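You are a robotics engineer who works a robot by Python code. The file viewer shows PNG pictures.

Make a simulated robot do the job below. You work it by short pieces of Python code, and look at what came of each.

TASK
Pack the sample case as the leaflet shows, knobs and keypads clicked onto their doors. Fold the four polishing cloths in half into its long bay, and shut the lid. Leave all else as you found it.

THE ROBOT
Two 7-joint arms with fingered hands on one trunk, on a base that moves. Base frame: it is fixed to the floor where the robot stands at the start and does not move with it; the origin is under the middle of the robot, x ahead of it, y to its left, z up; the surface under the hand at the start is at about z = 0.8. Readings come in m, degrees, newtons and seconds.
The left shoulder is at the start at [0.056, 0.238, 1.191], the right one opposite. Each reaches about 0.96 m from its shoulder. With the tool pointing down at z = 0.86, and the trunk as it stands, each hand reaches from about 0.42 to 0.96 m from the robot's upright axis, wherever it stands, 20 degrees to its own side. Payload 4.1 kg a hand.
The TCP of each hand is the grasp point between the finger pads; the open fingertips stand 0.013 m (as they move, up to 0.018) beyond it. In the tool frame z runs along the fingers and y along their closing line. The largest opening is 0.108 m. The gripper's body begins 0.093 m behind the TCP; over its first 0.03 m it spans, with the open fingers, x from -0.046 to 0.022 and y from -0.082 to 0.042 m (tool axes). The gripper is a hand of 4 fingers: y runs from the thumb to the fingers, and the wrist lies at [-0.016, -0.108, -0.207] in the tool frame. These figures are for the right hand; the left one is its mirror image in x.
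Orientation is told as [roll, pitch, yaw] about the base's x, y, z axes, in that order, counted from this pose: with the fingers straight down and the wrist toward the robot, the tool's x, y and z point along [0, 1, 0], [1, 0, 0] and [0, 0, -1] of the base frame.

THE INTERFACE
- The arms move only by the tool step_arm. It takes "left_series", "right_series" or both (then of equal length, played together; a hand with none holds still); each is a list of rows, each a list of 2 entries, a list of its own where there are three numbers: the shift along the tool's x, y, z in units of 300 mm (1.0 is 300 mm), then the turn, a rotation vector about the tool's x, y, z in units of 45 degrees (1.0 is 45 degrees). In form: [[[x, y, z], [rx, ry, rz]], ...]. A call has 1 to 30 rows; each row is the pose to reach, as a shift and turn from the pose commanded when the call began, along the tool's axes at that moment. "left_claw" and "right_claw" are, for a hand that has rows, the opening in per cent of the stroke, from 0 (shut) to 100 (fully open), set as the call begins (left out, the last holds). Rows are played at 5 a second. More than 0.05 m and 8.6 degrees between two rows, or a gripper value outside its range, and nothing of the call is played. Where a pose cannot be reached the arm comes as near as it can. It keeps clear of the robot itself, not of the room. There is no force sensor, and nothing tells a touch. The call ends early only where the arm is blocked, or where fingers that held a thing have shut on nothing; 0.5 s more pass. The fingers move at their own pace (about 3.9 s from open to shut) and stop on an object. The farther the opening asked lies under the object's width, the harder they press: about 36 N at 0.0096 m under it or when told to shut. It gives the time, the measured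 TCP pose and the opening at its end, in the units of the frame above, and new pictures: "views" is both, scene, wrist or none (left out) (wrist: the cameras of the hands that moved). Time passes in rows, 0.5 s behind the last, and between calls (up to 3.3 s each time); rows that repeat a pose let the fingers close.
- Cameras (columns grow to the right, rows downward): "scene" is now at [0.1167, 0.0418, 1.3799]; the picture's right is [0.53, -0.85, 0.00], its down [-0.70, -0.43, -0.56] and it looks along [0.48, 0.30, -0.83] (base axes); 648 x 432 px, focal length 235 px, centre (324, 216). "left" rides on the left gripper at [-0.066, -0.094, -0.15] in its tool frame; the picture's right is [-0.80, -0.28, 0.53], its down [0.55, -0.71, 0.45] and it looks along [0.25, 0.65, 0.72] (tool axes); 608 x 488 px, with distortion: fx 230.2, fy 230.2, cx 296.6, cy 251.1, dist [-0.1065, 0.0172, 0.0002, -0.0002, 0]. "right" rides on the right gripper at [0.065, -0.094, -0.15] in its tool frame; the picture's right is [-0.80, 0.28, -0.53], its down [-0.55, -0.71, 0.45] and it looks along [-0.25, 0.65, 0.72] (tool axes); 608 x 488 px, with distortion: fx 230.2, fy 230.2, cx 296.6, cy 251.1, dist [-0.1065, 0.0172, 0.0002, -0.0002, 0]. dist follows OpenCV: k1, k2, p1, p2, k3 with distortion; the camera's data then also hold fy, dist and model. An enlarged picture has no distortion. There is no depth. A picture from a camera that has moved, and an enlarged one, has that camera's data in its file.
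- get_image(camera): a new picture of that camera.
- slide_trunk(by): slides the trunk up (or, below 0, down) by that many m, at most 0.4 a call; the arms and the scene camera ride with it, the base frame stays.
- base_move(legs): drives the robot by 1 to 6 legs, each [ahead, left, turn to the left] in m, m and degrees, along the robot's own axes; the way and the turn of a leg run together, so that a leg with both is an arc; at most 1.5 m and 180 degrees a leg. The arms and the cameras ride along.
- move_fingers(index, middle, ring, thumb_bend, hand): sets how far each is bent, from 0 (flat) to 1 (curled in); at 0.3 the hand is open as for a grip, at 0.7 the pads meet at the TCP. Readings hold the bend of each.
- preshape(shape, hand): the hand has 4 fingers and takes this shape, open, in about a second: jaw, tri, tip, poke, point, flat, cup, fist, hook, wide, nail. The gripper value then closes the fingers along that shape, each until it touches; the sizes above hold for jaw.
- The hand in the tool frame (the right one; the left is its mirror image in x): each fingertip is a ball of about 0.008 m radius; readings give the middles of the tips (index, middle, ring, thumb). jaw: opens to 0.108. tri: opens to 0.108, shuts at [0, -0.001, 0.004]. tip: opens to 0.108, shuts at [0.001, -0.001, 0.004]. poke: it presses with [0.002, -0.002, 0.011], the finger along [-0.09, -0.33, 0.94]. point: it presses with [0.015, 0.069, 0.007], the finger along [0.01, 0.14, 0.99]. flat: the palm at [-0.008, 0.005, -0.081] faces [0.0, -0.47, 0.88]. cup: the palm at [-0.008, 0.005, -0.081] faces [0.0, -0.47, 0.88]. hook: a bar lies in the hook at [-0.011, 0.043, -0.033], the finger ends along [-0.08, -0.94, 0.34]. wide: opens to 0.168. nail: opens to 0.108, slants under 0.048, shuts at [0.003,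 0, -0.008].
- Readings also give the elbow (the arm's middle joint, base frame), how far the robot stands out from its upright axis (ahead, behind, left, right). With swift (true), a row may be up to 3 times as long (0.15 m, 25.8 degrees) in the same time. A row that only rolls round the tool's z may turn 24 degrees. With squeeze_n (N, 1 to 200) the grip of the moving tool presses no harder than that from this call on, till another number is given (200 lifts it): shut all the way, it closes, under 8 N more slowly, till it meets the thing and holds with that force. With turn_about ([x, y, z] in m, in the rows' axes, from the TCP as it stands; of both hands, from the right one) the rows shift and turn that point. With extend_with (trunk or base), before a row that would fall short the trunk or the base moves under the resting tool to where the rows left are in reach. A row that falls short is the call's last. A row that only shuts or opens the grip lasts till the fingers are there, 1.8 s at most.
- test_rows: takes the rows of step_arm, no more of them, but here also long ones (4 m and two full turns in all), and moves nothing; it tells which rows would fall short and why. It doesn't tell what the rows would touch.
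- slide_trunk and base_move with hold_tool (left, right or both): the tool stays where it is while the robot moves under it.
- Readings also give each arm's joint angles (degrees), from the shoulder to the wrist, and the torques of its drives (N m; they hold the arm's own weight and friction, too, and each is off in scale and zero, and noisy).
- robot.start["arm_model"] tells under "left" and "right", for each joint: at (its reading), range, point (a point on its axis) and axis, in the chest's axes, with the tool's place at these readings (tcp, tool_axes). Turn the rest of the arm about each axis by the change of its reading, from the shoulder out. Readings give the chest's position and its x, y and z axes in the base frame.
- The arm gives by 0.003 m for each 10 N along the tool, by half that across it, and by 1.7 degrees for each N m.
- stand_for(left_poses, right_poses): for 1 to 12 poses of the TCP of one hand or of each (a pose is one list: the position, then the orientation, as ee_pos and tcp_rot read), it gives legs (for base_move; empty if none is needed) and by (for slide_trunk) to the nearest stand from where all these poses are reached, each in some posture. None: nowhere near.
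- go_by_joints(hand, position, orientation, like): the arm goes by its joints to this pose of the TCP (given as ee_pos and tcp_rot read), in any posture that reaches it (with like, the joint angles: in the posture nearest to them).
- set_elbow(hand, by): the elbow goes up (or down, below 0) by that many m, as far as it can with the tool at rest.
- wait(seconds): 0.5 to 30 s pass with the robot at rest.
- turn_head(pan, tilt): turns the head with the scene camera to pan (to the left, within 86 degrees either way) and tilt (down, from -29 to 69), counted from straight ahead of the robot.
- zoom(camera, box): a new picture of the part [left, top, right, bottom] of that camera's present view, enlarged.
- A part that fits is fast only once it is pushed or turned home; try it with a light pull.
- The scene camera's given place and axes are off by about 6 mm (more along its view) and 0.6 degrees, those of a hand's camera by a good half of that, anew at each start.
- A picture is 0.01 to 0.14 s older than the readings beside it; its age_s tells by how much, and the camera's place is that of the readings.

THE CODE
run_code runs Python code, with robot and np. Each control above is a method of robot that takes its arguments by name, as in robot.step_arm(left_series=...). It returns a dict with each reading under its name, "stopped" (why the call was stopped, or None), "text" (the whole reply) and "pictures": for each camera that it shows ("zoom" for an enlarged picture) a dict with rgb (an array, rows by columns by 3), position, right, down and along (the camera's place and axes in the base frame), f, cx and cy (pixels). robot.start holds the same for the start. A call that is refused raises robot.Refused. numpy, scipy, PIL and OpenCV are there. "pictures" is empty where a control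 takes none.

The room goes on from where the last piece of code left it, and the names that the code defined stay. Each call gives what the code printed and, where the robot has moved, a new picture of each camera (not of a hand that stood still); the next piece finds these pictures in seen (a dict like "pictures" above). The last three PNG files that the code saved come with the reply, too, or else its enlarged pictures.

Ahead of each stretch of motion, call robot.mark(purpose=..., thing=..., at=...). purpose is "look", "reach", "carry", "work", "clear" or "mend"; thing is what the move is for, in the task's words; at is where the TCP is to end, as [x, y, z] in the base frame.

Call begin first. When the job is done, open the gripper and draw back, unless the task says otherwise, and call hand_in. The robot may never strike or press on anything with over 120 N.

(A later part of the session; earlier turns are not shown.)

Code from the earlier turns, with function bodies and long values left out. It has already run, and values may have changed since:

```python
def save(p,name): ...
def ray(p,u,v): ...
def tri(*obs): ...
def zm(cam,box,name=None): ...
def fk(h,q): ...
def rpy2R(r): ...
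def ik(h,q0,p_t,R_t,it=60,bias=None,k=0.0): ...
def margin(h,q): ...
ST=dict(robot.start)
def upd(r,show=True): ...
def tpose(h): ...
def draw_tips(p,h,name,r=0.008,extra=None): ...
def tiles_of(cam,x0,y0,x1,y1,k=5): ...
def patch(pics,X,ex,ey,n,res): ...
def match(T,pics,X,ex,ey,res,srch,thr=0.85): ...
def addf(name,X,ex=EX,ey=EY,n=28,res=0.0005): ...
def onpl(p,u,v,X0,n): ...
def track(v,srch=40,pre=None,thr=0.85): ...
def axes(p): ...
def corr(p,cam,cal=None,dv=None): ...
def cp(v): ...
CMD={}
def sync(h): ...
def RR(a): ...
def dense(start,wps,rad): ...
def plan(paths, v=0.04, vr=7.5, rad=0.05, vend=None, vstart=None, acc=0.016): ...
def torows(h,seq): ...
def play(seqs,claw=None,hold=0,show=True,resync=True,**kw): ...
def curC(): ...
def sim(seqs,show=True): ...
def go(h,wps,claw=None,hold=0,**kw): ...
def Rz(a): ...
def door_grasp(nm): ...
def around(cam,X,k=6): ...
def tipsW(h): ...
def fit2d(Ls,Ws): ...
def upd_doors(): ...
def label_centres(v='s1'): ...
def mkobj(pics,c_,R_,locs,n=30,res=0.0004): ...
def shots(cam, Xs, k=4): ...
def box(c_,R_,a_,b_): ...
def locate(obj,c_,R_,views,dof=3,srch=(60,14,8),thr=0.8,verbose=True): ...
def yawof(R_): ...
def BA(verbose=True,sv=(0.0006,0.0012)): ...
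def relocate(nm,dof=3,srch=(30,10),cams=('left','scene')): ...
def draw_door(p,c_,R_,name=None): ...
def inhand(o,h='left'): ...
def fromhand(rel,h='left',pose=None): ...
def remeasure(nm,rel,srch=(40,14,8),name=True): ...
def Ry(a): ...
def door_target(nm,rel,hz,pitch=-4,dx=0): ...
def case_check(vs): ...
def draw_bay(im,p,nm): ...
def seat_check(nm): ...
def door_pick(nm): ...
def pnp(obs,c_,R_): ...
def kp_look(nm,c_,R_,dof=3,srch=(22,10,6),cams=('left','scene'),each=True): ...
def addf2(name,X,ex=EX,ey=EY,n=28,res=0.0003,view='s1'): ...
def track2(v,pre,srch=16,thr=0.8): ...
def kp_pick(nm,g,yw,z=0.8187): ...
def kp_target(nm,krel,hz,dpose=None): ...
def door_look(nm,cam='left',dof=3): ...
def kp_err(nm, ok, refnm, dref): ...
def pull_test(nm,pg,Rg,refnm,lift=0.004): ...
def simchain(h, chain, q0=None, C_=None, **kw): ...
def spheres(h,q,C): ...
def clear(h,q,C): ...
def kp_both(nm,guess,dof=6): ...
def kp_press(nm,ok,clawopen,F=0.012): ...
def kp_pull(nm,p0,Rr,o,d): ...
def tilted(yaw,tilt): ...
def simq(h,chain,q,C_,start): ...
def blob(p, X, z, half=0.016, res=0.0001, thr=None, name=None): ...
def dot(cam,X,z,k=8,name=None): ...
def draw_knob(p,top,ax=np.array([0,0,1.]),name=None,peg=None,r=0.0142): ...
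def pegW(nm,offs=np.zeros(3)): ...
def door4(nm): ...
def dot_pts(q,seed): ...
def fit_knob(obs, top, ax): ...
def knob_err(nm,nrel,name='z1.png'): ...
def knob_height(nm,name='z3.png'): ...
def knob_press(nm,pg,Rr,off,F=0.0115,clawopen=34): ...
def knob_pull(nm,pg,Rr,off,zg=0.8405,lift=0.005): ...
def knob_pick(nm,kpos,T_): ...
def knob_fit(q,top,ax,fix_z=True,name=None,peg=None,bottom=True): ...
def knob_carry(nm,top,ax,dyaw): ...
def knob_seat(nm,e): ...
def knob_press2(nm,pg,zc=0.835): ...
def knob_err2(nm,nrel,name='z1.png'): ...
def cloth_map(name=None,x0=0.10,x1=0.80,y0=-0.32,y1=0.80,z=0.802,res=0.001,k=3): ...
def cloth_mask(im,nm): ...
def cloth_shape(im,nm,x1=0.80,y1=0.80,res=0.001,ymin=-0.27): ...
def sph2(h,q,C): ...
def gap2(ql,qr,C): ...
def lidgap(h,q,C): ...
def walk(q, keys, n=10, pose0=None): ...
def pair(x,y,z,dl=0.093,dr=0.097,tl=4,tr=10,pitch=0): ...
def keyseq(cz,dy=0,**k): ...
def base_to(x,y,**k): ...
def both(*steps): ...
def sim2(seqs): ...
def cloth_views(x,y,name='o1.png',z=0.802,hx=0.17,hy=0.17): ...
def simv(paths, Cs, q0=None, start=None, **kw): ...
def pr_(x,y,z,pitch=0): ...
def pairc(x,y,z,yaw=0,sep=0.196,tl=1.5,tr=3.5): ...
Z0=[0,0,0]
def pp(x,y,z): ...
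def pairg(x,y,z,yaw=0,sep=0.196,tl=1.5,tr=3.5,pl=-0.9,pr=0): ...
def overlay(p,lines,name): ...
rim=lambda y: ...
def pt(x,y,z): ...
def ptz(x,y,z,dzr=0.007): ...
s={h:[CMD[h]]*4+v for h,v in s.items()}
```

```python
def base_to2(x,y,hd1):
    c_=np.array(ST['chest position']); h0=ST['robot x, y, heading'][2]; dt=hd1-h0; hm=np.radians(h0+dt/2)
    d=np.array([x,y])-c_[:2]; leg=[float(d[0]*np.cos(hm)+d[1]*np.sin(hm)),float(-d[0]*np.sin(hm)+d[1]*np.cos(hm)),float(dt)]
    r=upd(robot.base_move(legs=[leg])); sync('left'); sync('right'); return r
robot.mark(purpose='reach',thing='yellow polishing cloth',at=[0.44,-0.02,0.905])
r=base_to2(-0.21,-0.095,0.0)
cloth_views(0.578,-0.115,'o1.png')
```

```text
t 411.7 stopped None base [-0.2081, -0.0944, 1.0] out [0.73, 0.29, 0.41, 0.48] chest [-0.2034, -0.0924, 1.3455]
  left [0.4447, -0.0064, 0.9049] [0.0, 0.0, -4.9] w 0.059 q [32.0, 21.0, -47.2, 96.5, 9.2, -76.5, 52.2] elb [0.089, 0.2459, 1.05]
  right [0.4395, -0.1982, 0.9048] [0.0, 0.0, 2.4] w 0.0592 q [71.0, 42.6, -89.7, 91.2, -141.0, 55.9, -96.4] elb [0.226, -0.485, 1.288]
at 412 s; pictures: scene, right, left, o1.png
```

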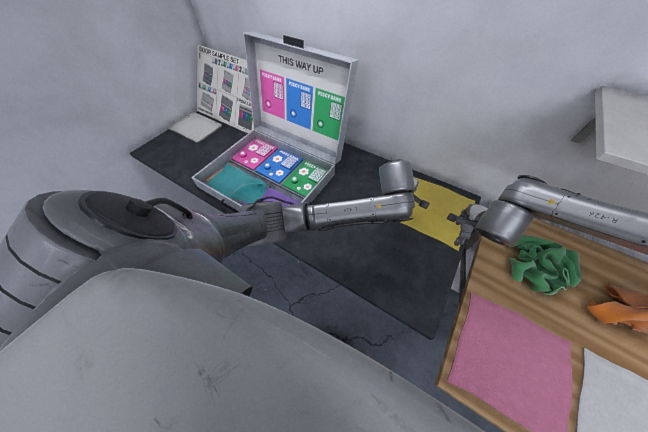

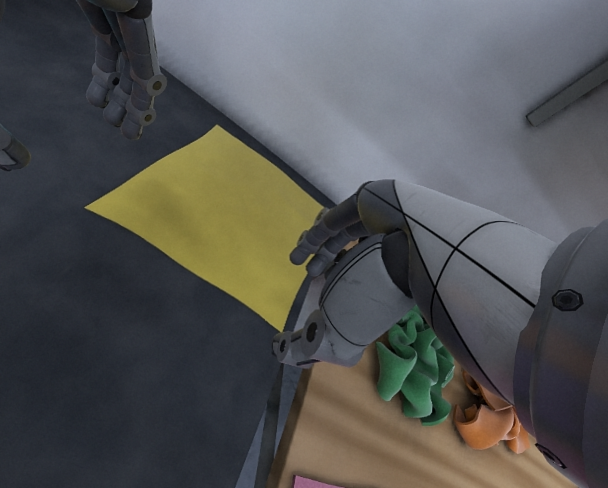

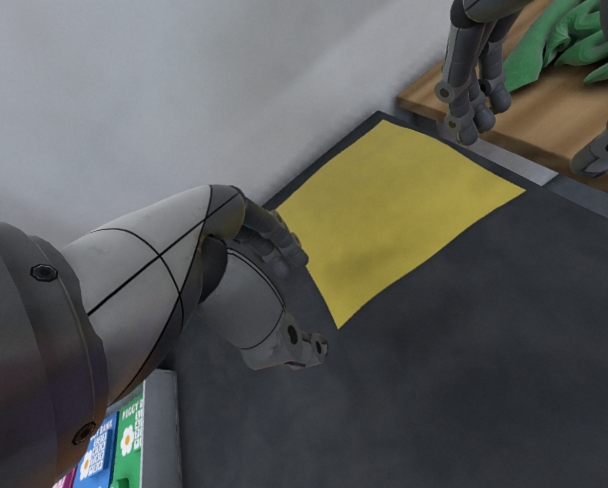

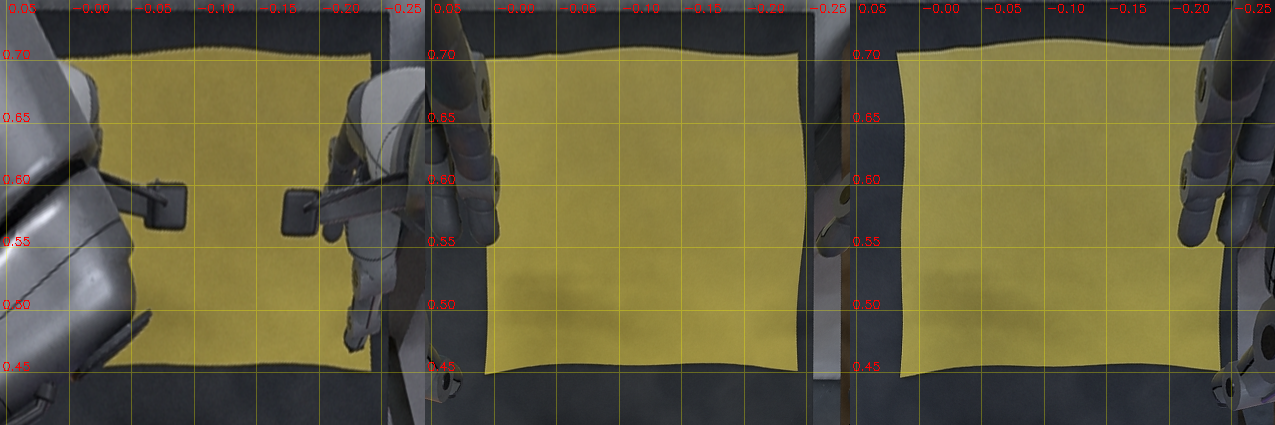

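```python
GP={'left':(np.array([0.581,-0.0168,0.8113]),rpy2R([0,-0.6,-1.5])),'right':(np.array([0.577,-0.2215,0.8113]),rpy2R([0,0,2.0]))}
robot.mark(purpose='reach',thing='yellow polishing cloth',at=GP['left'][0].round(3).tolist())
s=plan(both((GP,[-0.004,0,0.035],0.028),(GP,Z0,0.008)),acc=0.005,rad=0.03,vend=0.002)
if sim2(s):
    r=play(s,hold=1,claw={'left':70,'right':52})
    print(ST['left_fingertips'],ST['right_fingertips'])
    if not r['stopped'] and abs(ST['right_ee_pos'][2]-0.8137)<0.0012:
        robot.mark(purpose='work',thing='yellow polishing cloth',at=GP['right'][0].round(3).tolist())
        r=play({'right':[CMD['right']]*3},claw=0,squeeze_n=24)
        print(ST['right_fingertips'],ST['right_bend'])
cloth_views(0.578,-0.115,'o1.png'); save(around('right',[0.585,-0.017,0.81],3),'o2.png'); save(around('left',[0.58,-0.22,0.81],4),'o3.png')
```

```text
sim N 14 L [ 48.   7. -50.  42.  14. -45.  51.] 30 R [  65.   24.  -88.   38. -118.   30. -133.] 24 gap 0.031 lid 0.262
every row is in reach
left fingertips at the last pose, as now bent (base frame): [[0.618, -0.026, 0.808], [0.619, -0.007, 0.808], [0.619, 0.011, 0.812], [0.544, -0.011, 0.808]]
right fingertips at the last pose, as now bent (base frame): [[0.614, -0.211, 0.807], [0.614, -0.23, 0.807], [0.616, -0.248, 0.812], [0.539, -0.227, 0.809]]
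t415.0 N15 left [0.5814, -0.0165, 0.8131] [0.1, -0.7, -1.6] w 0.0754 dev mm [0.4 0.3 1.8] [ 0.1 -0.1 -0.1] q [ 48.   7. -48.  43.  12. -46.  50.] elb [0.163, 0.131, 1.101] out [0.87, 0.29, 0.31, 0.38] cz 1.3457
t415.0 N15 right [0.5789, -0.2218, 0.8138] [0.1, -0.3, 1.9] w 0.056 dev mm [ 1.9 -0.3  2.5] [ 0.1 -0.3 -0.1] q [  65.   25.  -89.   38. -119.   30. -132.] elb [0.233, -0.387, 1.21] out [0.87, 0.29, 0.31, 0.38] cz 1.3457
[[-0.0086, 0.0455, 0.004], [0.0098, 0.0448, 0.0044], [0.0276, 0.0463, 0.0004], [0.0052, -0.0454, 0.0033]] [[0.0086, 0.0358, 0.0037], [-0.0098, 0.0358, 0.0039], [-0.028, 0.0364, 0.0001], [-0.0028, -0.0367, 0.0029]]
t418.3 N3 right [0.5778, -0.2203, 0.8135] [0.3, -0.1, 2.0] w 0.0093 dev mm [0.8 1.2 2.2] [ 0.3 -0.1  0. ] q [  65.   25.  -88.   38. -118.   30. -133.] elb [0.233, -0.387, 1.21] out [0.87, 0.29, 0.31, 0.38] cz 1.3455
[[0.0091, 0.0014, 0.0043], [-0.01, 0.0161, 0.0008], [-0.0269, 0.0058, 0.0013], [0.0017, -0.0044, -0.0004]] [0.7, 0.66, 0.7, 0.66]
at 419 s; pictures: scene, right, left, o1.png, o2.png, o3.png
```

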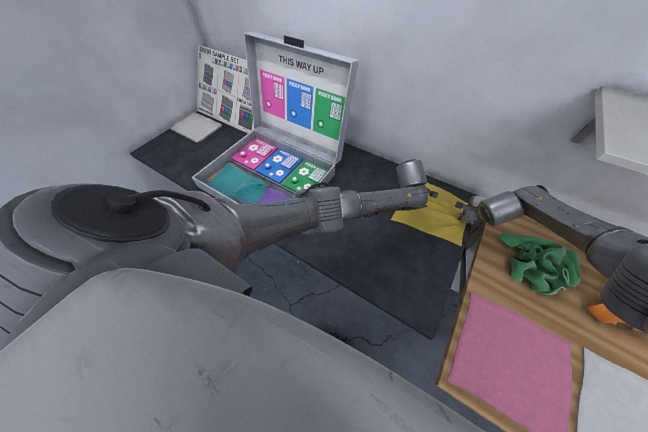

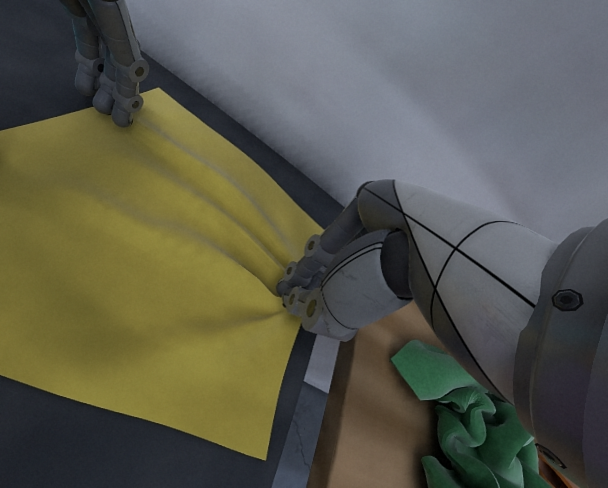

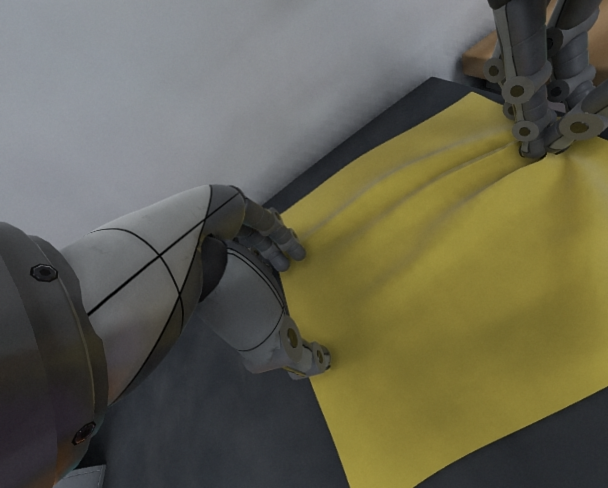

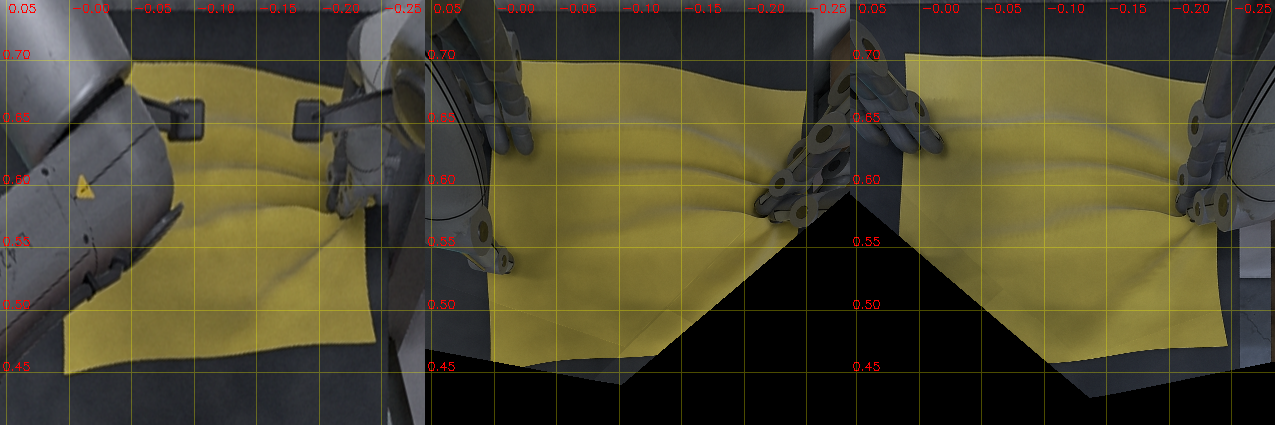

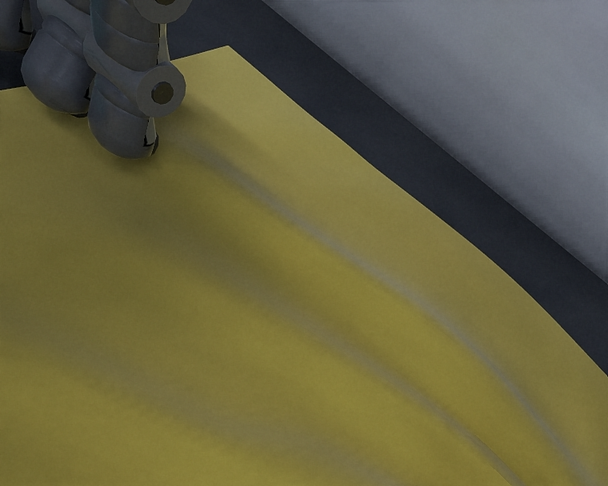

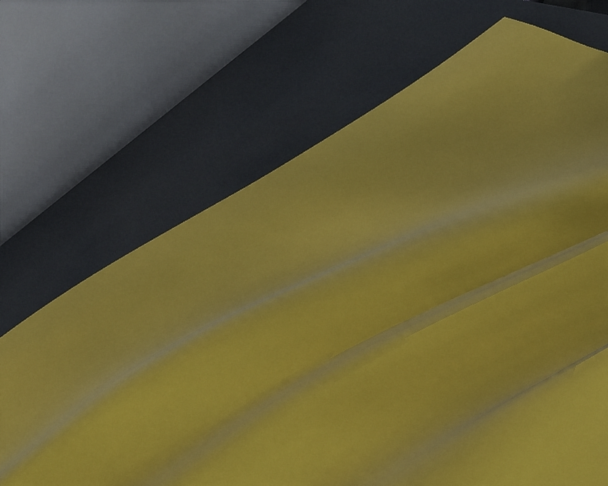

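```python
robot.mark(purpose='work',thing='yellow polishing cloth',at=GP['left'][0].round(3).tolist())
r=play({'left':[CMD['left']]*7},claw=0,squeeze_n=22)
print(ST['left_fingertips'],ST['left_bend'],ST['right_gripper_width'])
cloth_views(0.578,-0.115,'o1.png'); save(zm('right',[0,90,150,210]),'o2.png'); save(zm('left',[470,90,608,200]),'o3.png')
```

```text
t424.3 N7 left [0.5816, -0.0167, 0.8138] [0.0, -0.8, -1.5] w 0.0006 dev mm [0.6 0.1 2.5] [-0.  -0.2  0. ] q [ 48.   7. -48.  43.  12. -46.  50.] elb [0.163, 0.131, 1.101] out [0.84, 0.29, 0.31, 0.38] cz 1.3455
[[-0.0082, 0.007, 0.0035], [0.0104, 0.0053, 0.005], [0.028, 0.0002, 0.0004], [-0.0011, -0.008, 0.0023]] [0.7, 0.7, 0.72, 0.68] 0.0046
at 424 s; pictures: scene, left, o1.png, o2.png, o3.png
```

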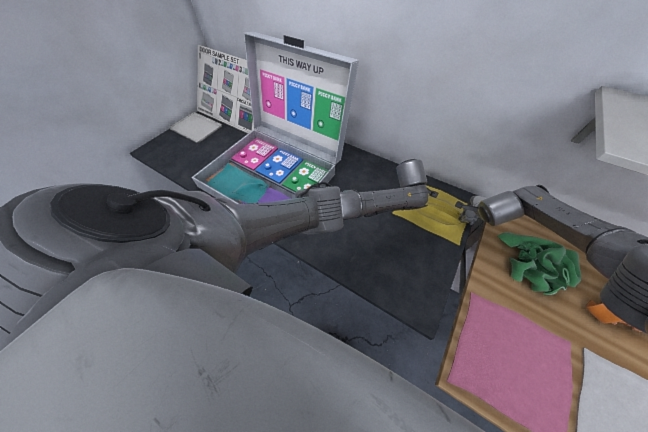

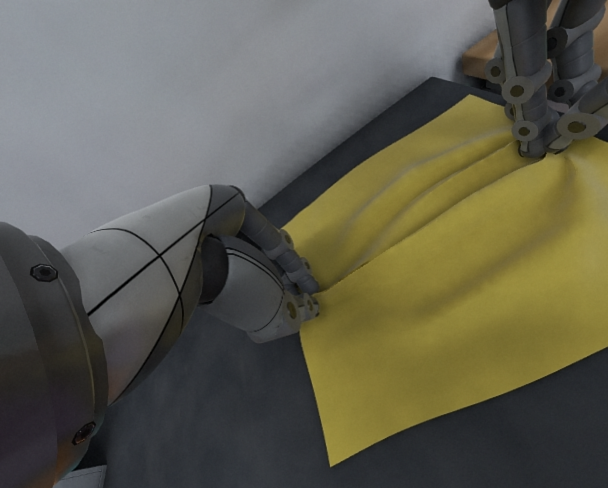

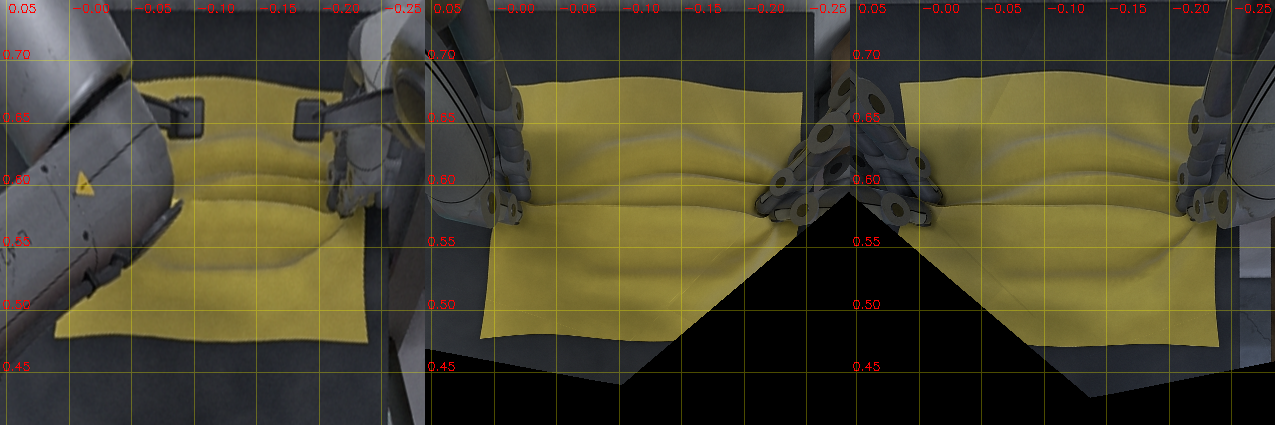

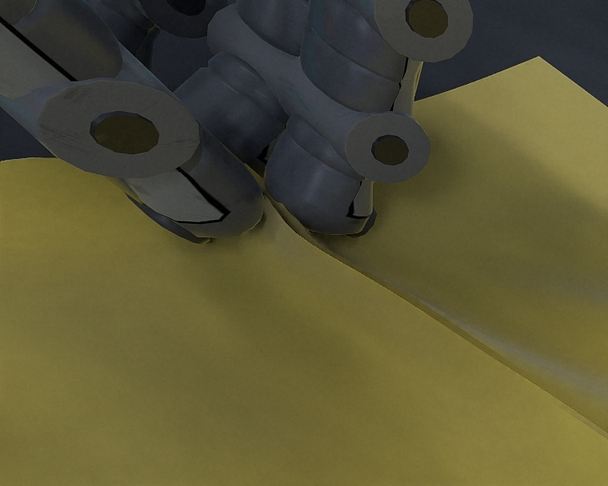

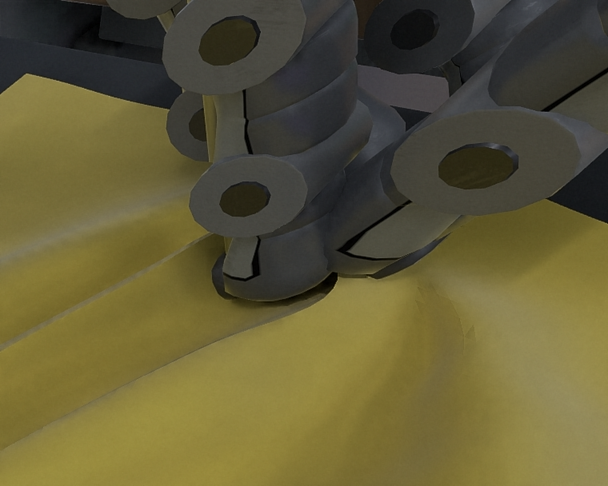

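```python
robot.mark(purpose='carry',thing='yellow polishing cloth',at=[0.58,-0.018,0.848])
A={'left':(np.array([0.58,-0.0185,0.848]),rpy2R([0,-0.3,-1.5])),'right':(np.array([0.578,-0.2195,0.848]),rpy2R([0,0,2.0]))}
s=plan(both((A,Z0)),v=0.008,acc=0.002,vstart=0.002)
r=play(s)
print(ST['left_fingertips'],ST['right_fingertips'])
cloth_views(0.578,-0.115,'o1.png'); save(zm('right',[0,90,200,250]),'o2.png'); save(zm('left',[408,90,608,250]),'o3.png')
```

```text
t426.9 N7 left [0.5793, -0.0182, 0.8479] [-0.2, -0.2, -1.5] w 0.0 dev mm [-0.7  0.3 -0.1] [-0.2  0.1 -0. ] q [ 47.  10. -48.  53.  14. -54.  50.] elb [0.165, 0.154, 1.103] out [0.84, 0.29, 0.32, 0.4] cz 1.3456
t426.9 N7 right [0.578, -0.219, 0.8485] [0.2, -0.1, 2.0] w 0.0036 dev mm [0.  0.5 0.5] [ 0.2 -0.1  0. ] q [  68.   29.  -89.   46. -120.   34. -128.] elb [0.239, -0.406, 1.238] out [0.84, 0.29, 0.32, 0.4] cz 1.3456
[[-0.0043, 0.0086, 0.0051], [0.0123, 0.0017, 0.0057], [0.0284, -0.0003, 0.0001], [-0.0003, -0.0062, 0.002]] [[0.009, 0.0038, 0.005], [-0.0094, 0.0109, 0.0012], [-0.0263, 0.0024, 0.0008], [0.0019, -0.0033, 0.0004]]
at 427 s; pictures: scene, right, left, o1.png, o2.png, o3.png
```

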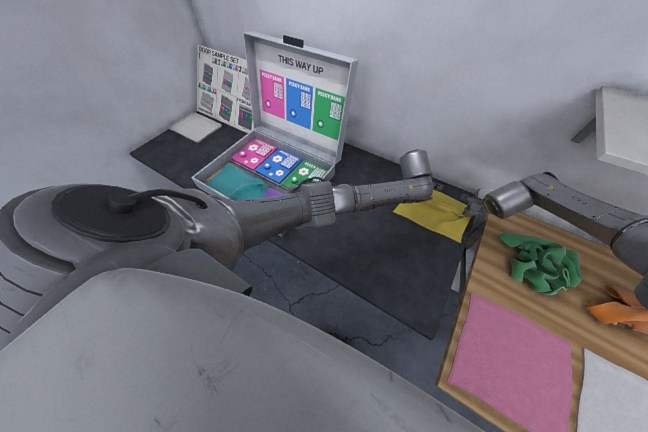

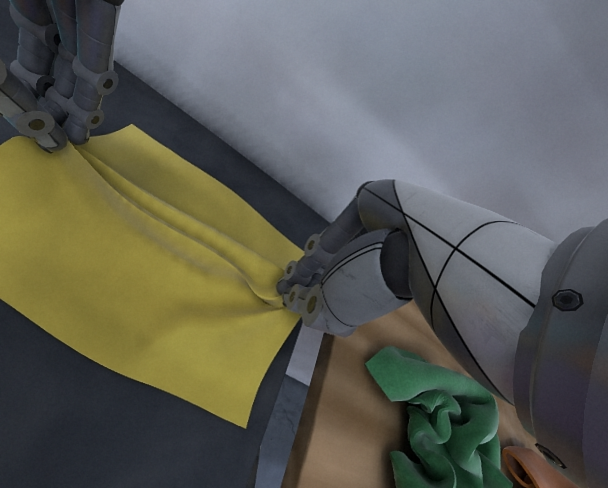

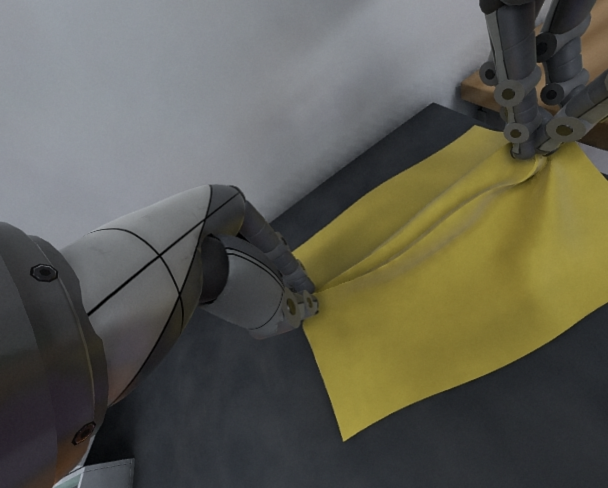

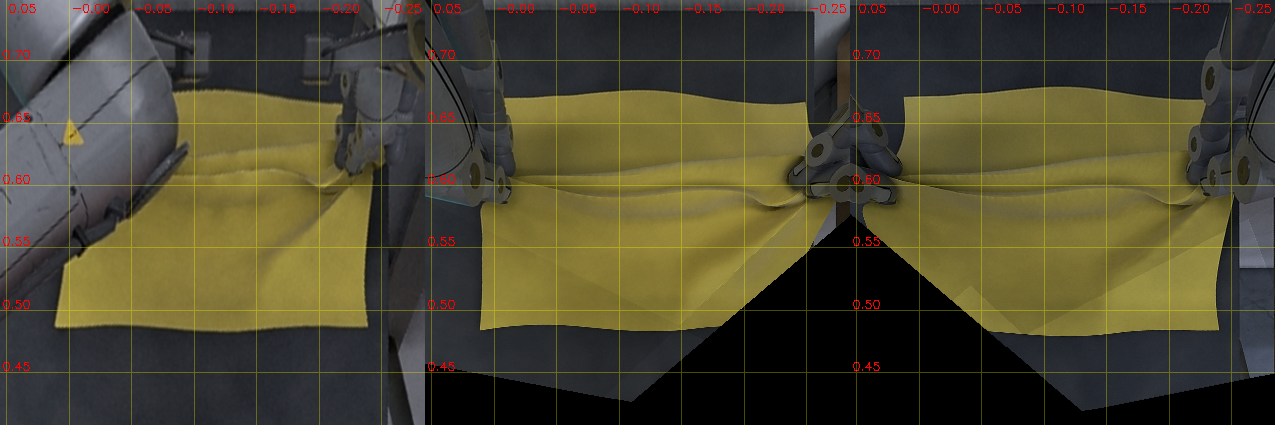

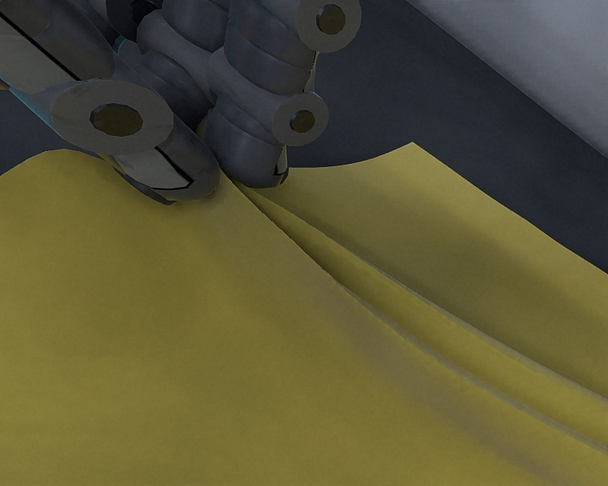

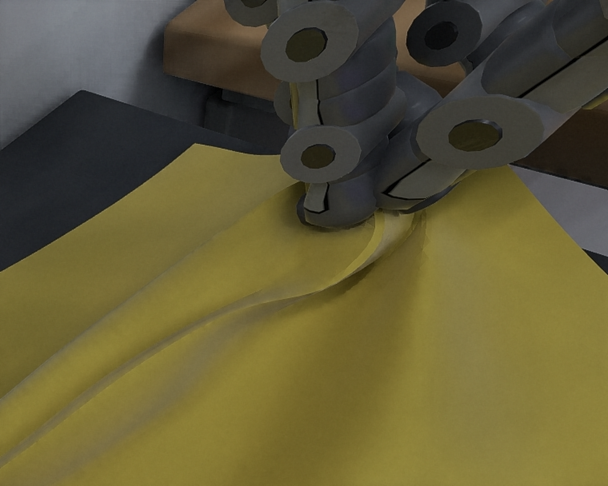

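```python
def py_(x,y,z,dzl=0):
    P=pairc(x,y,z,0,sep=0.200,tl=1.5,tr=2.5); P['left']=(P['left'][0]+[0,0,dzl],P['left'][1]); return P
robot.mark(purpose='carry',thing='yellow polishing cloth',at=[0.312,-0.012,1.0])
s=plan(both((py_(0.565,-0.119,0.95),Z0,0.014),(py_(0.312,-0.105,1.0),Z0,0.026)),acc=0.003,rad=0.04,vstart=0.004)
if sim2(s): r=play(s)
print(ST['left_fingertips'],ST['right_fingertips'])
pl=zm('left',[260,110,600,383]); pr=zm('right',[0,100,340,373]); save(pl,'o1.png'); save(pr,'o2.png')
ps=around('scene',[0.32,-0.105,0.93],5); save(ps,'o3.png')
```

```text
sim N 22 L [  26.   23.  -49.  127.    4. -103.   58.] 12 R [  77.   52.  -90.  123. -140.   74.  -82.] 21 gap 0.033 lid 0.266
every row is in reach
left fingertips at the last pose, as now bent (base frame): [[0.32, -0.008, 0.995], [0.314, 0.008, 0.995], [0.312, 0.024, 1.0], [0.305, -0.005, 0.998]]
right fingertips at the last pose, as now bent (base frame): [[0.315, -0.195, 0.995], [0.323, -0.214, 0.999], [0.315, -0.231, 0.999], [0.309, -0.202, 1.0]]
STOPPED stopped in row 9 (right hand): the arm was blocked; the commanded pose is now the measured one
t429.1 N22 left [0.5638, -0.018, 0.9314] [-0.1, 0.0, -1.4] w 0.0 dev mm [0. 0. 0.] [0. 0. 0.] q [ 46.  15. -44.  72.  15. -69.  49.] elb [0.165, 0.187, 1.106] out [0.82, 0.29, 0.36, 0.44] cz 1.3461
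t429.1 N22 right [0.554, -0.2204, 0.9168] [-0.4, 1.4, 2.7] w 0.0037 dev mm [0. 0. 0.] [0. 0. 0.] q [  74.   37.  -90.   64. -122.   43. -121.] elb [0.243, -0.448, 1.295] out [0.82, 0.29, 0.36, 0.44] cz 1.3461
[[-0.0043, 0.0086, 0.0051], [0.0123, 0.0017, 0.0057], [0.0284, -0.0003, 0.0001], [-0.0003, -0.0062, 0.002]] [[0.009, 0.0038, 0.005], [-0.0094, 0.0109, 0.0012], [-0.0263, 0.0024, 0.0008], [0.0019, -0.0033, 0.0004]]
at 430 s; pictures: scene, right, left, o1.png, o2.png, o3.png
```

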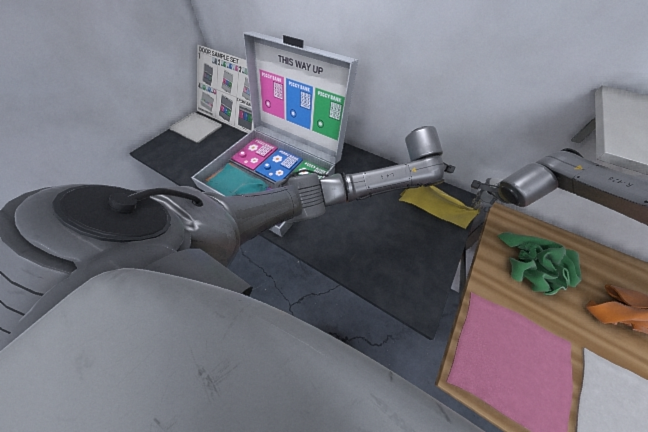

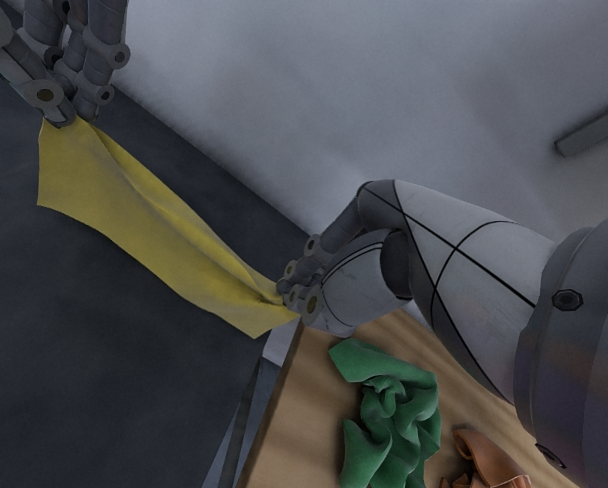

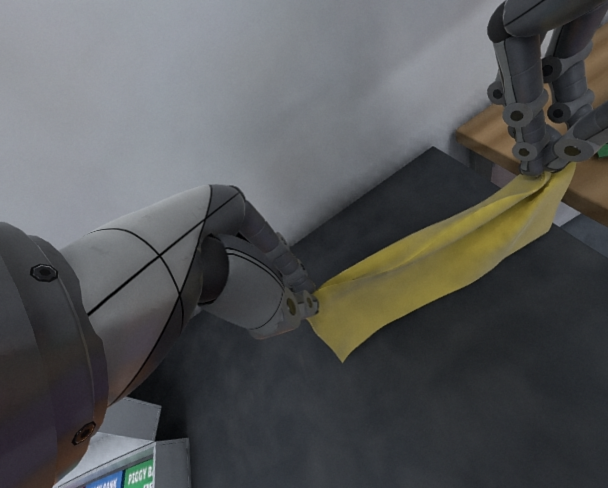

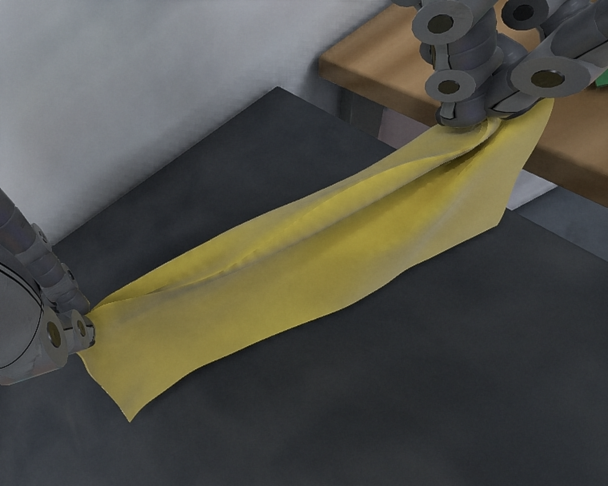

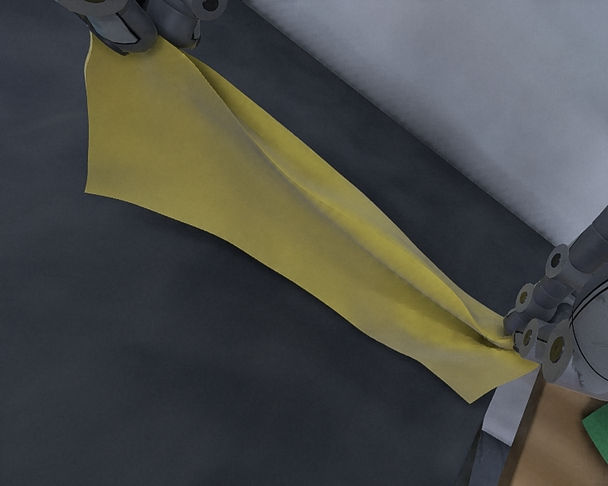

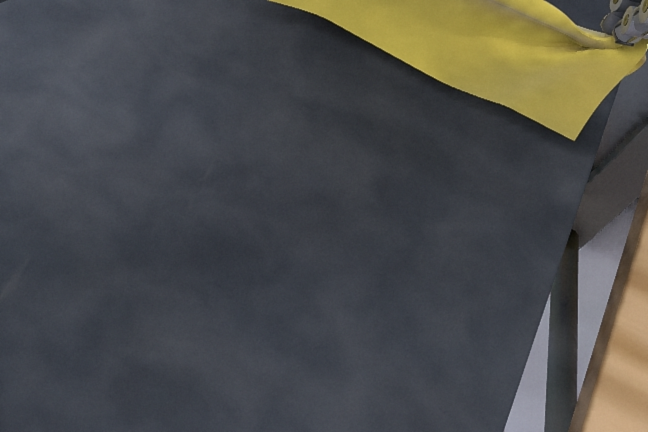

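```python
print(r['text'][:1800])
ps=zm('scene',[490,70,648,230]); save(ps,'o1.png')
pl=zm('left',[440,0,608,135]); save(pl,'o2.png')
pr=zm('right',[440,40,608,200]); save(pr,'o3.png')
X,rr=sph2('right',np.array(ST['right_joint angles']),curC()); print(np.c_[X,rr].round(3))
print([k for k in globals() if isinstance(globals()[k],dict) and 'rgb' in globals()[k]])
```

```text
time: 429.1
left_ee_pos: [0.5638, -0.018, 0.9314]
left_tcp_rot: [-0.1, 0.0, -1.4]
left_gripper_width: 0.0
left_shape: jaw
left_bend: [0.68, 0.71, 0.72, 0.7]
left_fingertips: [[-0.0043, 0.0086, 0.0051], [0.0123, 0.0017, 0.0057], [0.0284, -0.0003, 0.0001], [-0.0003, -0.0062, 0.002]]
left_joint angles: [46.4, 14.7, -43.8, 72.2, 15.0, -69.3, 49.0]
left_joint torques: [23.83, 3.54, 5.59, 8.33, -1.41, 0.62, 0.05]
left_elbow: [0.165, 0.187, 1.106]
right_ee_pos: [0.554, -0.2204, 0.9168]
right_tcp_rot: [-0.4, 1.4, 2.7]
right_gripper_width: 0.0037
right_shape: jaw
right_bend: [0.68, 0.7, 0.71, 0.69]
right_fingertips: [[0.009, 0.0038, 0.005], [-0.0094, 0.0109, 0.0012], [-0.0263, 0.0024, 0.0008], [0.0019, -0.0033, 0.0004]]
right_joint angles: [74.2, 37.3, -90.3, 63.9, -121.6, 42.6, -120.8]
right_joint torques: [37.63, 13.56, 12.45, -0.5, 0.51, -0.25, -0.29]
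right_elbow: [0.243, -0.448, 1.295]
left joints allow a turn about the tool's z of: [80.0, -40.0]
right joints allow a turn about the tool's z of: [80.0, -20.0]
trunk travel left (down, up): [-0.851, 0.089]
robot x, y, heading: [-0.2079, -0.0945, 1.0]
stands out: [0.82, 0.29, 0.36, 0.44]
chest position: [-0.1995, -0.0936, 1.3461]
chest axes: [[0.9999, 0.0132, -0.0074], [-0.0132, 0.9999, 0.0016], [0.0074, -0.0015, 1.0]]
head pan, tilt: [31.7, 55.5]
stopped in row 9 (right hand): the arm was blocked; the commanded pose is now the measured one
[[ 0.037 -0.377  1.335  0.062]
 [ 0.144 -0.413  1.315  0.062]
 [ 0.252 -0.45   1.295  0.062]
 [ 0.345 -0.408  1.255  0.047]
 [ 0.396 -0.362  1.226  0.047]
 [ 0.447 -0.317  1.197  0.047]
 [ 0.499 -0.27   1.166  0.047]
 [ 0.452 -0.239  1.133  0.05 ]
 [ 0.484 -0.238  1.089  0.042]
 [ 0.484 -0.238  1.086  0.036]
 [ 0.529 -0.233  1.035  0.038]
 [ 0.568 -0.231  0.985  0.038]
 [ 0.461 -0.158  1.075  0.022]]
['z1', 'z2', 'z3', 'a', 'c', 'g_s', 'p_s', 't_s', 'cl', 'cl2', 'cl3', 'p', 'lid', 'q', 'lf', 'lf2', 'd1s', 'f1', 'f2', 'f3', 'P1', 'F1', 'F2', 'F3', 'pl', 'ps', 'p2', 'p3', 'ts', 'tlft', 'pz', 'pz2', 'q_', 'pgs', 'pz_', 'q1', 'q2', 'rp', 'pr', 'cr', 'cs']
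at 431 s; pictures: o1.png, o2.png, o3.png
```

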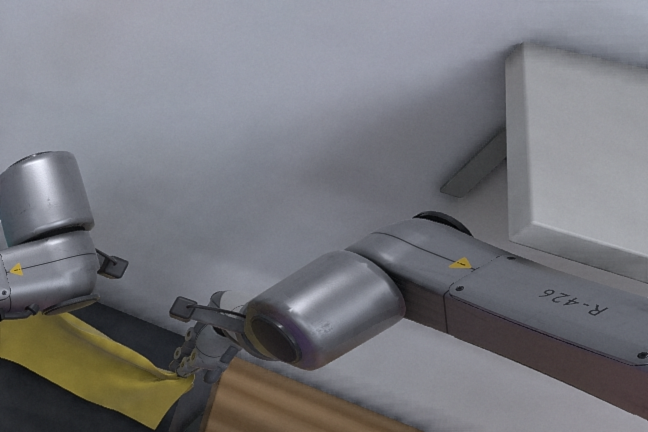

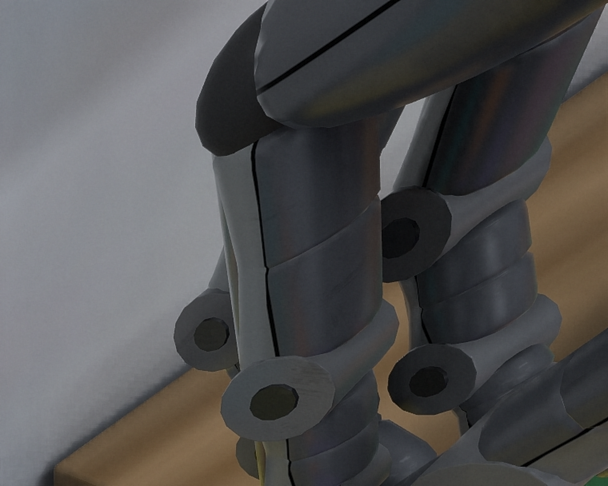

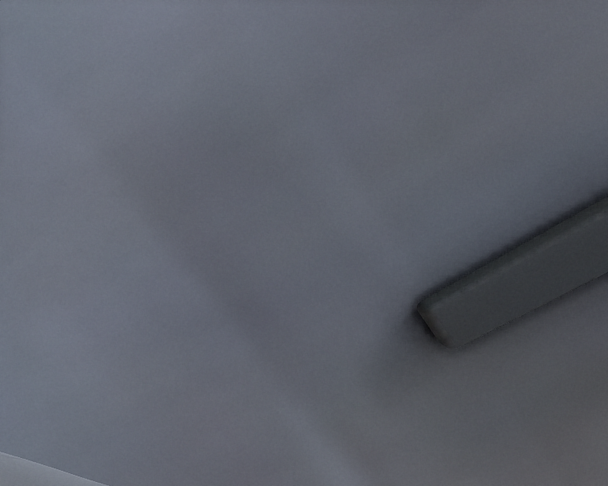

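```python
cs=corr(ps,'scene')
o,d=ray(cs,524,42); P1=o+d*(0.745-o[0])/d[0]; print('back-left top',P1.round(3))
o,d=ray(cs,531,223); P2=o+d*(P1[2]-o[2])/d[2]; print('front-left top',P2.round(3))
o,d=ray(cs,511,240); P3=o+d*(P2[0]-o[0])/d[0]; print('front-left bottom',P3.round(3))
SH=dict(x=P2[0],y=P2[1],z0=P3[2],z1=P1[2])
def shelfgap(q,C):
    p,R,P,A=fk('right',q); X,rr=sph2('right',q,C)
    # densify along the forearm
    X2=np.array([X[3]+(X[6]-X[3])*t for t in np.linspace(0,1,15)]); X=np.r_[X,X2]; rr=np.r_[rr,[0.047]*15]
    dd=np.sqrt(np.maximum(SH['x']-X[:,0],0)**2+np.maximum(X[:,1]-SH['y'],0)**2+np.maximum(np.maximum(SH['z0']-X[:,2],X[:,2]-SH['z1']),0)**2)-rr
    return dd.min()
print('now',shelfgap(np.array(ST['right_joint angles']),curC()))
def simsh(s):
    C_=curC(); q=np.array(ST['right_joint angles']); g=[]
    for p,R in s['right']:
        q,e=ik('right',q,C_[1].T@(p-C_[0]),C_[1].T@R); g.append(shelfgap(q,C_))
    print('shelf gap',np.round(g,3))
print(CMD['left'][0],CMD['right'][0])
for wps in([(py_(0.525,-0.112,0.915),Z0,0.012),(py_(0.42,-0.095,0.935),Z0,0.025),(py_(0.312,-0.09,1.0),Z0,0.026)],):
    s=plan(both(*wps),acc=0.003,rad=0.04,vstart=0.004); simsh(s); sim2(s)
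```

```text
back-left top [ 0.745 -0.299  1.24 ]
front-left top [ 0.466 -0.297  1.24 ]
front-left bottom [ 0.466 -0.297  1.225]
now -0.012041680758371247
[ 0.5638 -0.018   0.9314] [ 0.554  -0.2204  0.9168]
shelf gap [-0.005 -0.002  0.001  0.005  0.01   0.017  0.027  0.041  0.059  0.077  0.096  0.112  0.126  0.138  0.148  0.156  0.162  0.165]
sim N 18 L [  23.   23.  -46.  129.    4. -103.   56.] 12 R [  77.   49.  -89.  122. -140.   76.  -81.] 22 gap 0.033 lid 0.262
every row is in reach
left fingertips at the last pose, as now bent (base frame): [[0.321, 0.007, 0.992], [0.314, 0.023, 0.992], [0.313, 0.039, 0.997], [0.306, 0.01, 0.995]]
right fingertips at the last pose, as now bent (base frame): [[0.317, -0.179, 0.995], [0.325, -0.197, 0.999], [0.317, -0.215, 0.999], [0.311, -0.186, 1.0]]
at 431 s; pictures: scene
```

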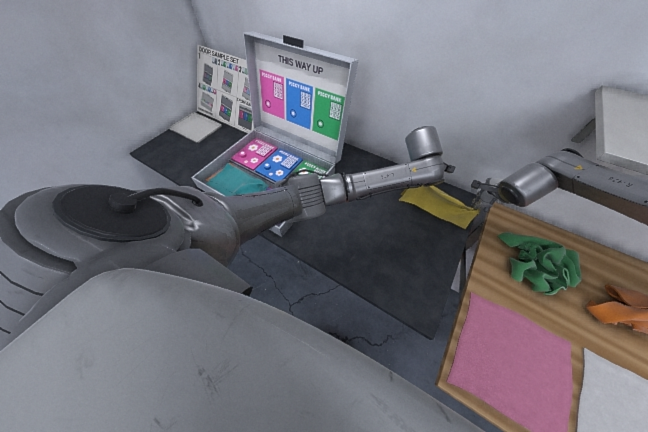

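```python
robot.mark(purpose='mend',thing='yellow polishing cloth',at=[0.312,0.01,1.0])
s=plan(both((py_(0.53,-0.110,0.909),Z0,0.012),(py_(0.42,-0.095,0.935),Z0,0.024),(py_(0.312,-0.09,1.0),Z0,0.026)),acc=0.003,rad=0.04,vstart=0.004); simsh(s)
if sim2(s): r=play(s)
print(ST['left_fingertips'],ST['right_fingertips'],ST['right_joint torques'])
pl=zm('left',[260,110,600,383]); pr=zm('right',[0,100,340,373]); save(pl,'o1.png'); save(pr,'o2.png')
ps=zm('scene',[380,70,648,290]); save(ps,'o3.png')
```

```text
shelf gap [-0.004 -0.001  0.003  0.008  0.012  0.019  0.028  0.042  0.059  0.076  0.094  0.111  0.125  0.138  0.148  0.156  0.162  0.165]
sim N 18 L [  23.   23.  -46.  129.    4. -103.   56.] 12 R [  77.   49.  -89.  122. -140.   76.  -81.] 22 gap 0.033 lid 0.26
every row is in reach
left fingertips at the last pose, as now bent (base frame): [[0.321, 0.007, 0.992], [0.314, 0.023, 0.992], [0.313, 0.039, 0.997], [0.306, 0.01, 0.995]]
right fingertips at the last pose, as now bent (base frame): [[0.317, -0.179, 0.995], [0.325, -0.197, 0.999], [0.317, -0.215, 0.999], [0.311, -0.186, 1.0]]
t436.2 N18 left [0.3119, 0.0112, 0.9973] [-0.1, 0.0, -1.4] w 0.0 dev mm [-0.1  1.2 -2.7] [-0.1  0.   0.1] q [  24.   23.  -46.  128.    4. -103.   55.] elb [0.039, 0.266, 1.024] out [0.58, 0.29, 0.43, 0.5] cz 1.3438
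t436.2 N18 right [0.3135, -0.1872, 0.9994] [0.0, -0.3, 2.4] w 0.0035 dev mm [ 1.5  2.8 -0.6] [ 0.  -0.3 -0.1] q [  78.   50.  -88.  122. -140.   76.  -82.] elb [0.22, -0.512, 1.344] out [0.58, 0.29, 0.43, 0.5] cz 1.3438
[[-0.0043, 0.0086, 0.0051], [0.0123, 0.0017, 0.0057], [0.0284, -0.0003, 0.0001], [-0.0003, -0.0062, 0.002]] [[0.009, 0.0038, 0.005], [-0.0094, 0.0109, 0.0012], [-0.0263, 0.0024, 0.0008], [0.0019, -0.0033, 0.0004]] [17.39, 7.87, 7.79, 2.09, 0.46, 0.33, -0.34]
at 436 s; pictures: scene, right, left, o1.png, o2.png, o3.png
```

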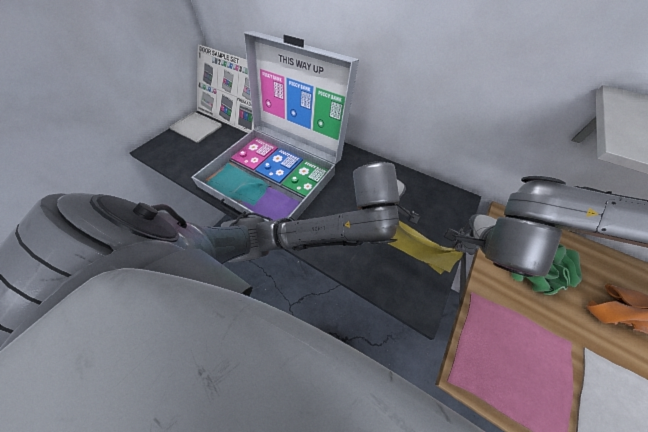

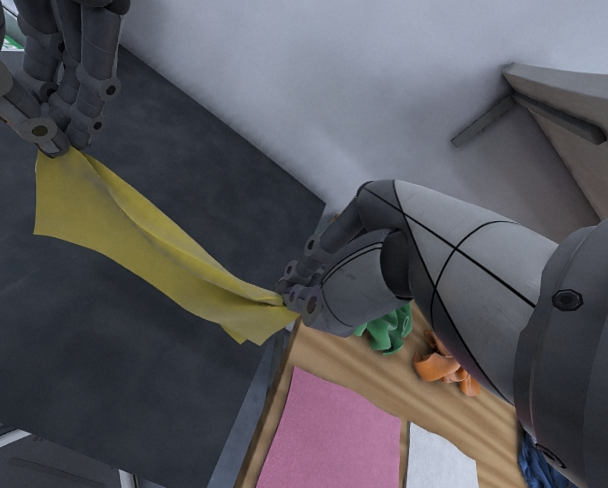

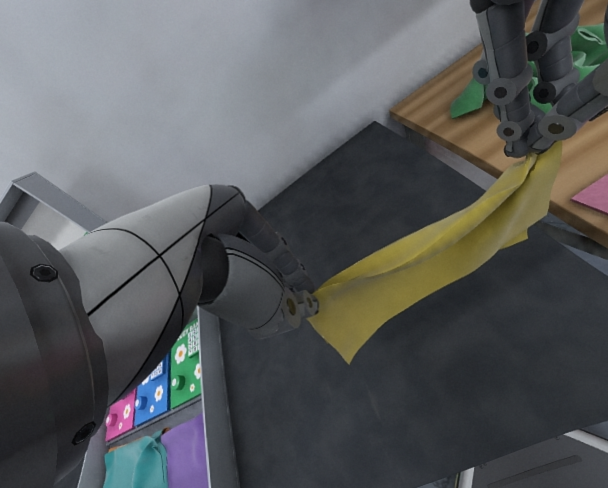

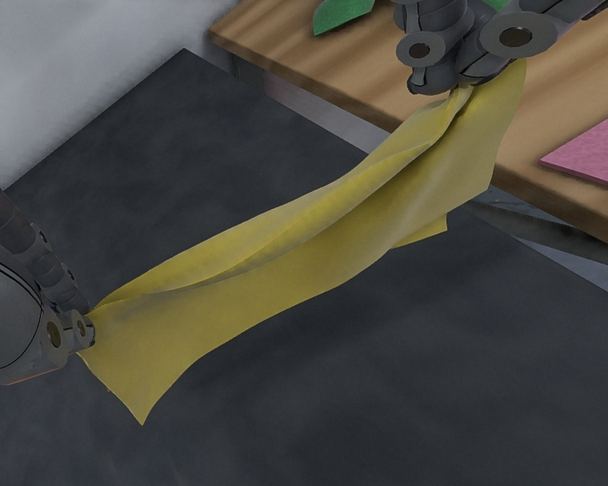

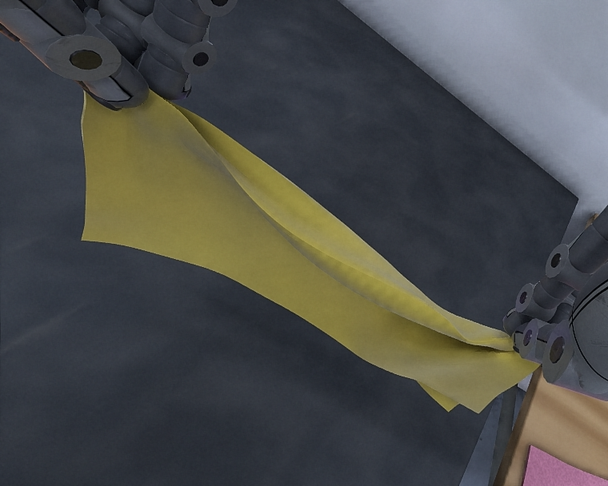

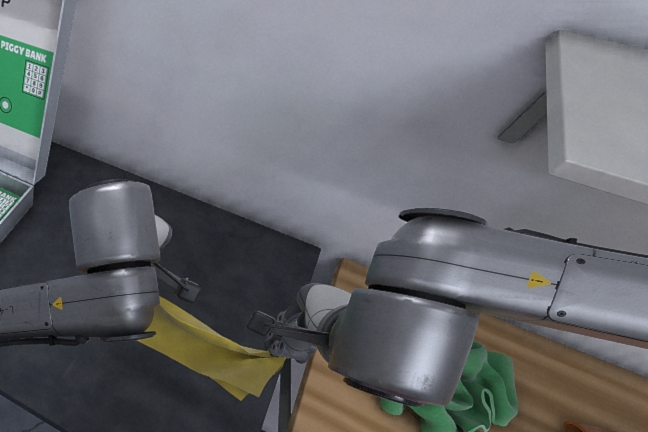

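```python
cl,cr,cs=corr(pl,'left'),corr(pr,'right'),corr(ps,'scene')
print('nl',tri((cl,142,425),(cr,82,239)))
print('nr',tri((cl,490,189),(cr,479,413),(cs,259,397)))
print('fr',tri((cl,447,230),(cr,450,411),(cs,241,401)))
o,d=ray(cl,109,391); print([(o+d*(z-o[2])/d[2]).round(3) for z in(0.86,0.88,0.9)])
print(tipsW('left').round(3),tipsW('right').round(3))
```

```text
nl (array([0.2716, 0.0263, 0.9069]), [0.0019, 0.0019])
nr (array([ 0.2978, -0.2106,  0.9016]), [0.0001, 0.0003, 0.0003])
fr (array([ 0.2995, -0.1994,  0.8661]), [0.0002, 0.0002, 0.0002])
[array([0.318, 0.055, 0.86 ]), array([0.312, 0.048, 0.88 ]), array([0.305, 0.041, 0.9  ])]
[[0.32  0.007 0.992]
 [0.314 0.023 0.992]
 [0.312 0.04  0.997]
 [0.306 0.011 0.995]] [[ 0.317 -0.178  0.994]
 [ 0.325 -0.196  0.998]
 [ 0.317 -0.213  0.999]
 [ 0.31  -0.185  0.999]]
at 436 s; pictures: none, as the robot has not moved
```

```python
robot.mark(purpose='carry',thing='yellow polishing cloth',at=[0.215,0.555,1.0])
r=base_to2(-0.298,0.450,0.5)
cloth_views(0.27,0.50,'o1.png',z=0.855,hx=0.15,hy=0.25)
print(ST['left_fingertips'],ST['right_fingertips'])
```

```text
t 440.0 stopped None base [-0.2978, 0.4266, -0.2] out [0.58, 0.29, 0.43, 0.5] chest [-0.2925, 0.4311, 1.3438]
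  left [0.2259, 0.5248, 0.9972] [0.0, -0.4, -2.5] w 0.0 q [23.7, 23.0, -46.1, 128.4, 3.4, -102.8, 55.4] elb [-0.043, 0.785, 1.024]
  right [0.2239, 0.3257, 0.9997] [0.0, -0.3, 1.4] w 0.0037 q [77.6, 49.7, -88.4, 121.9, -140.2, 75.8, -82.1] elb [0.124, 0.002, 1.344]
[[-0.0043, 0.0086, 0.0051], [0.0123, 0.0017, 0.0057], [0.0284, -0.0003, 0.0001], [-0.0003, -0.0062, 0.002]] [[0.009, 0.0038, 0.005], [-0.0094, 0.0109, 0.0012], [-0.0263, 0.0024, 0.0008], [0.0019, -0.0033, 0.0004]]
at 440 s; pictures: scene, right, left, o1.png
```

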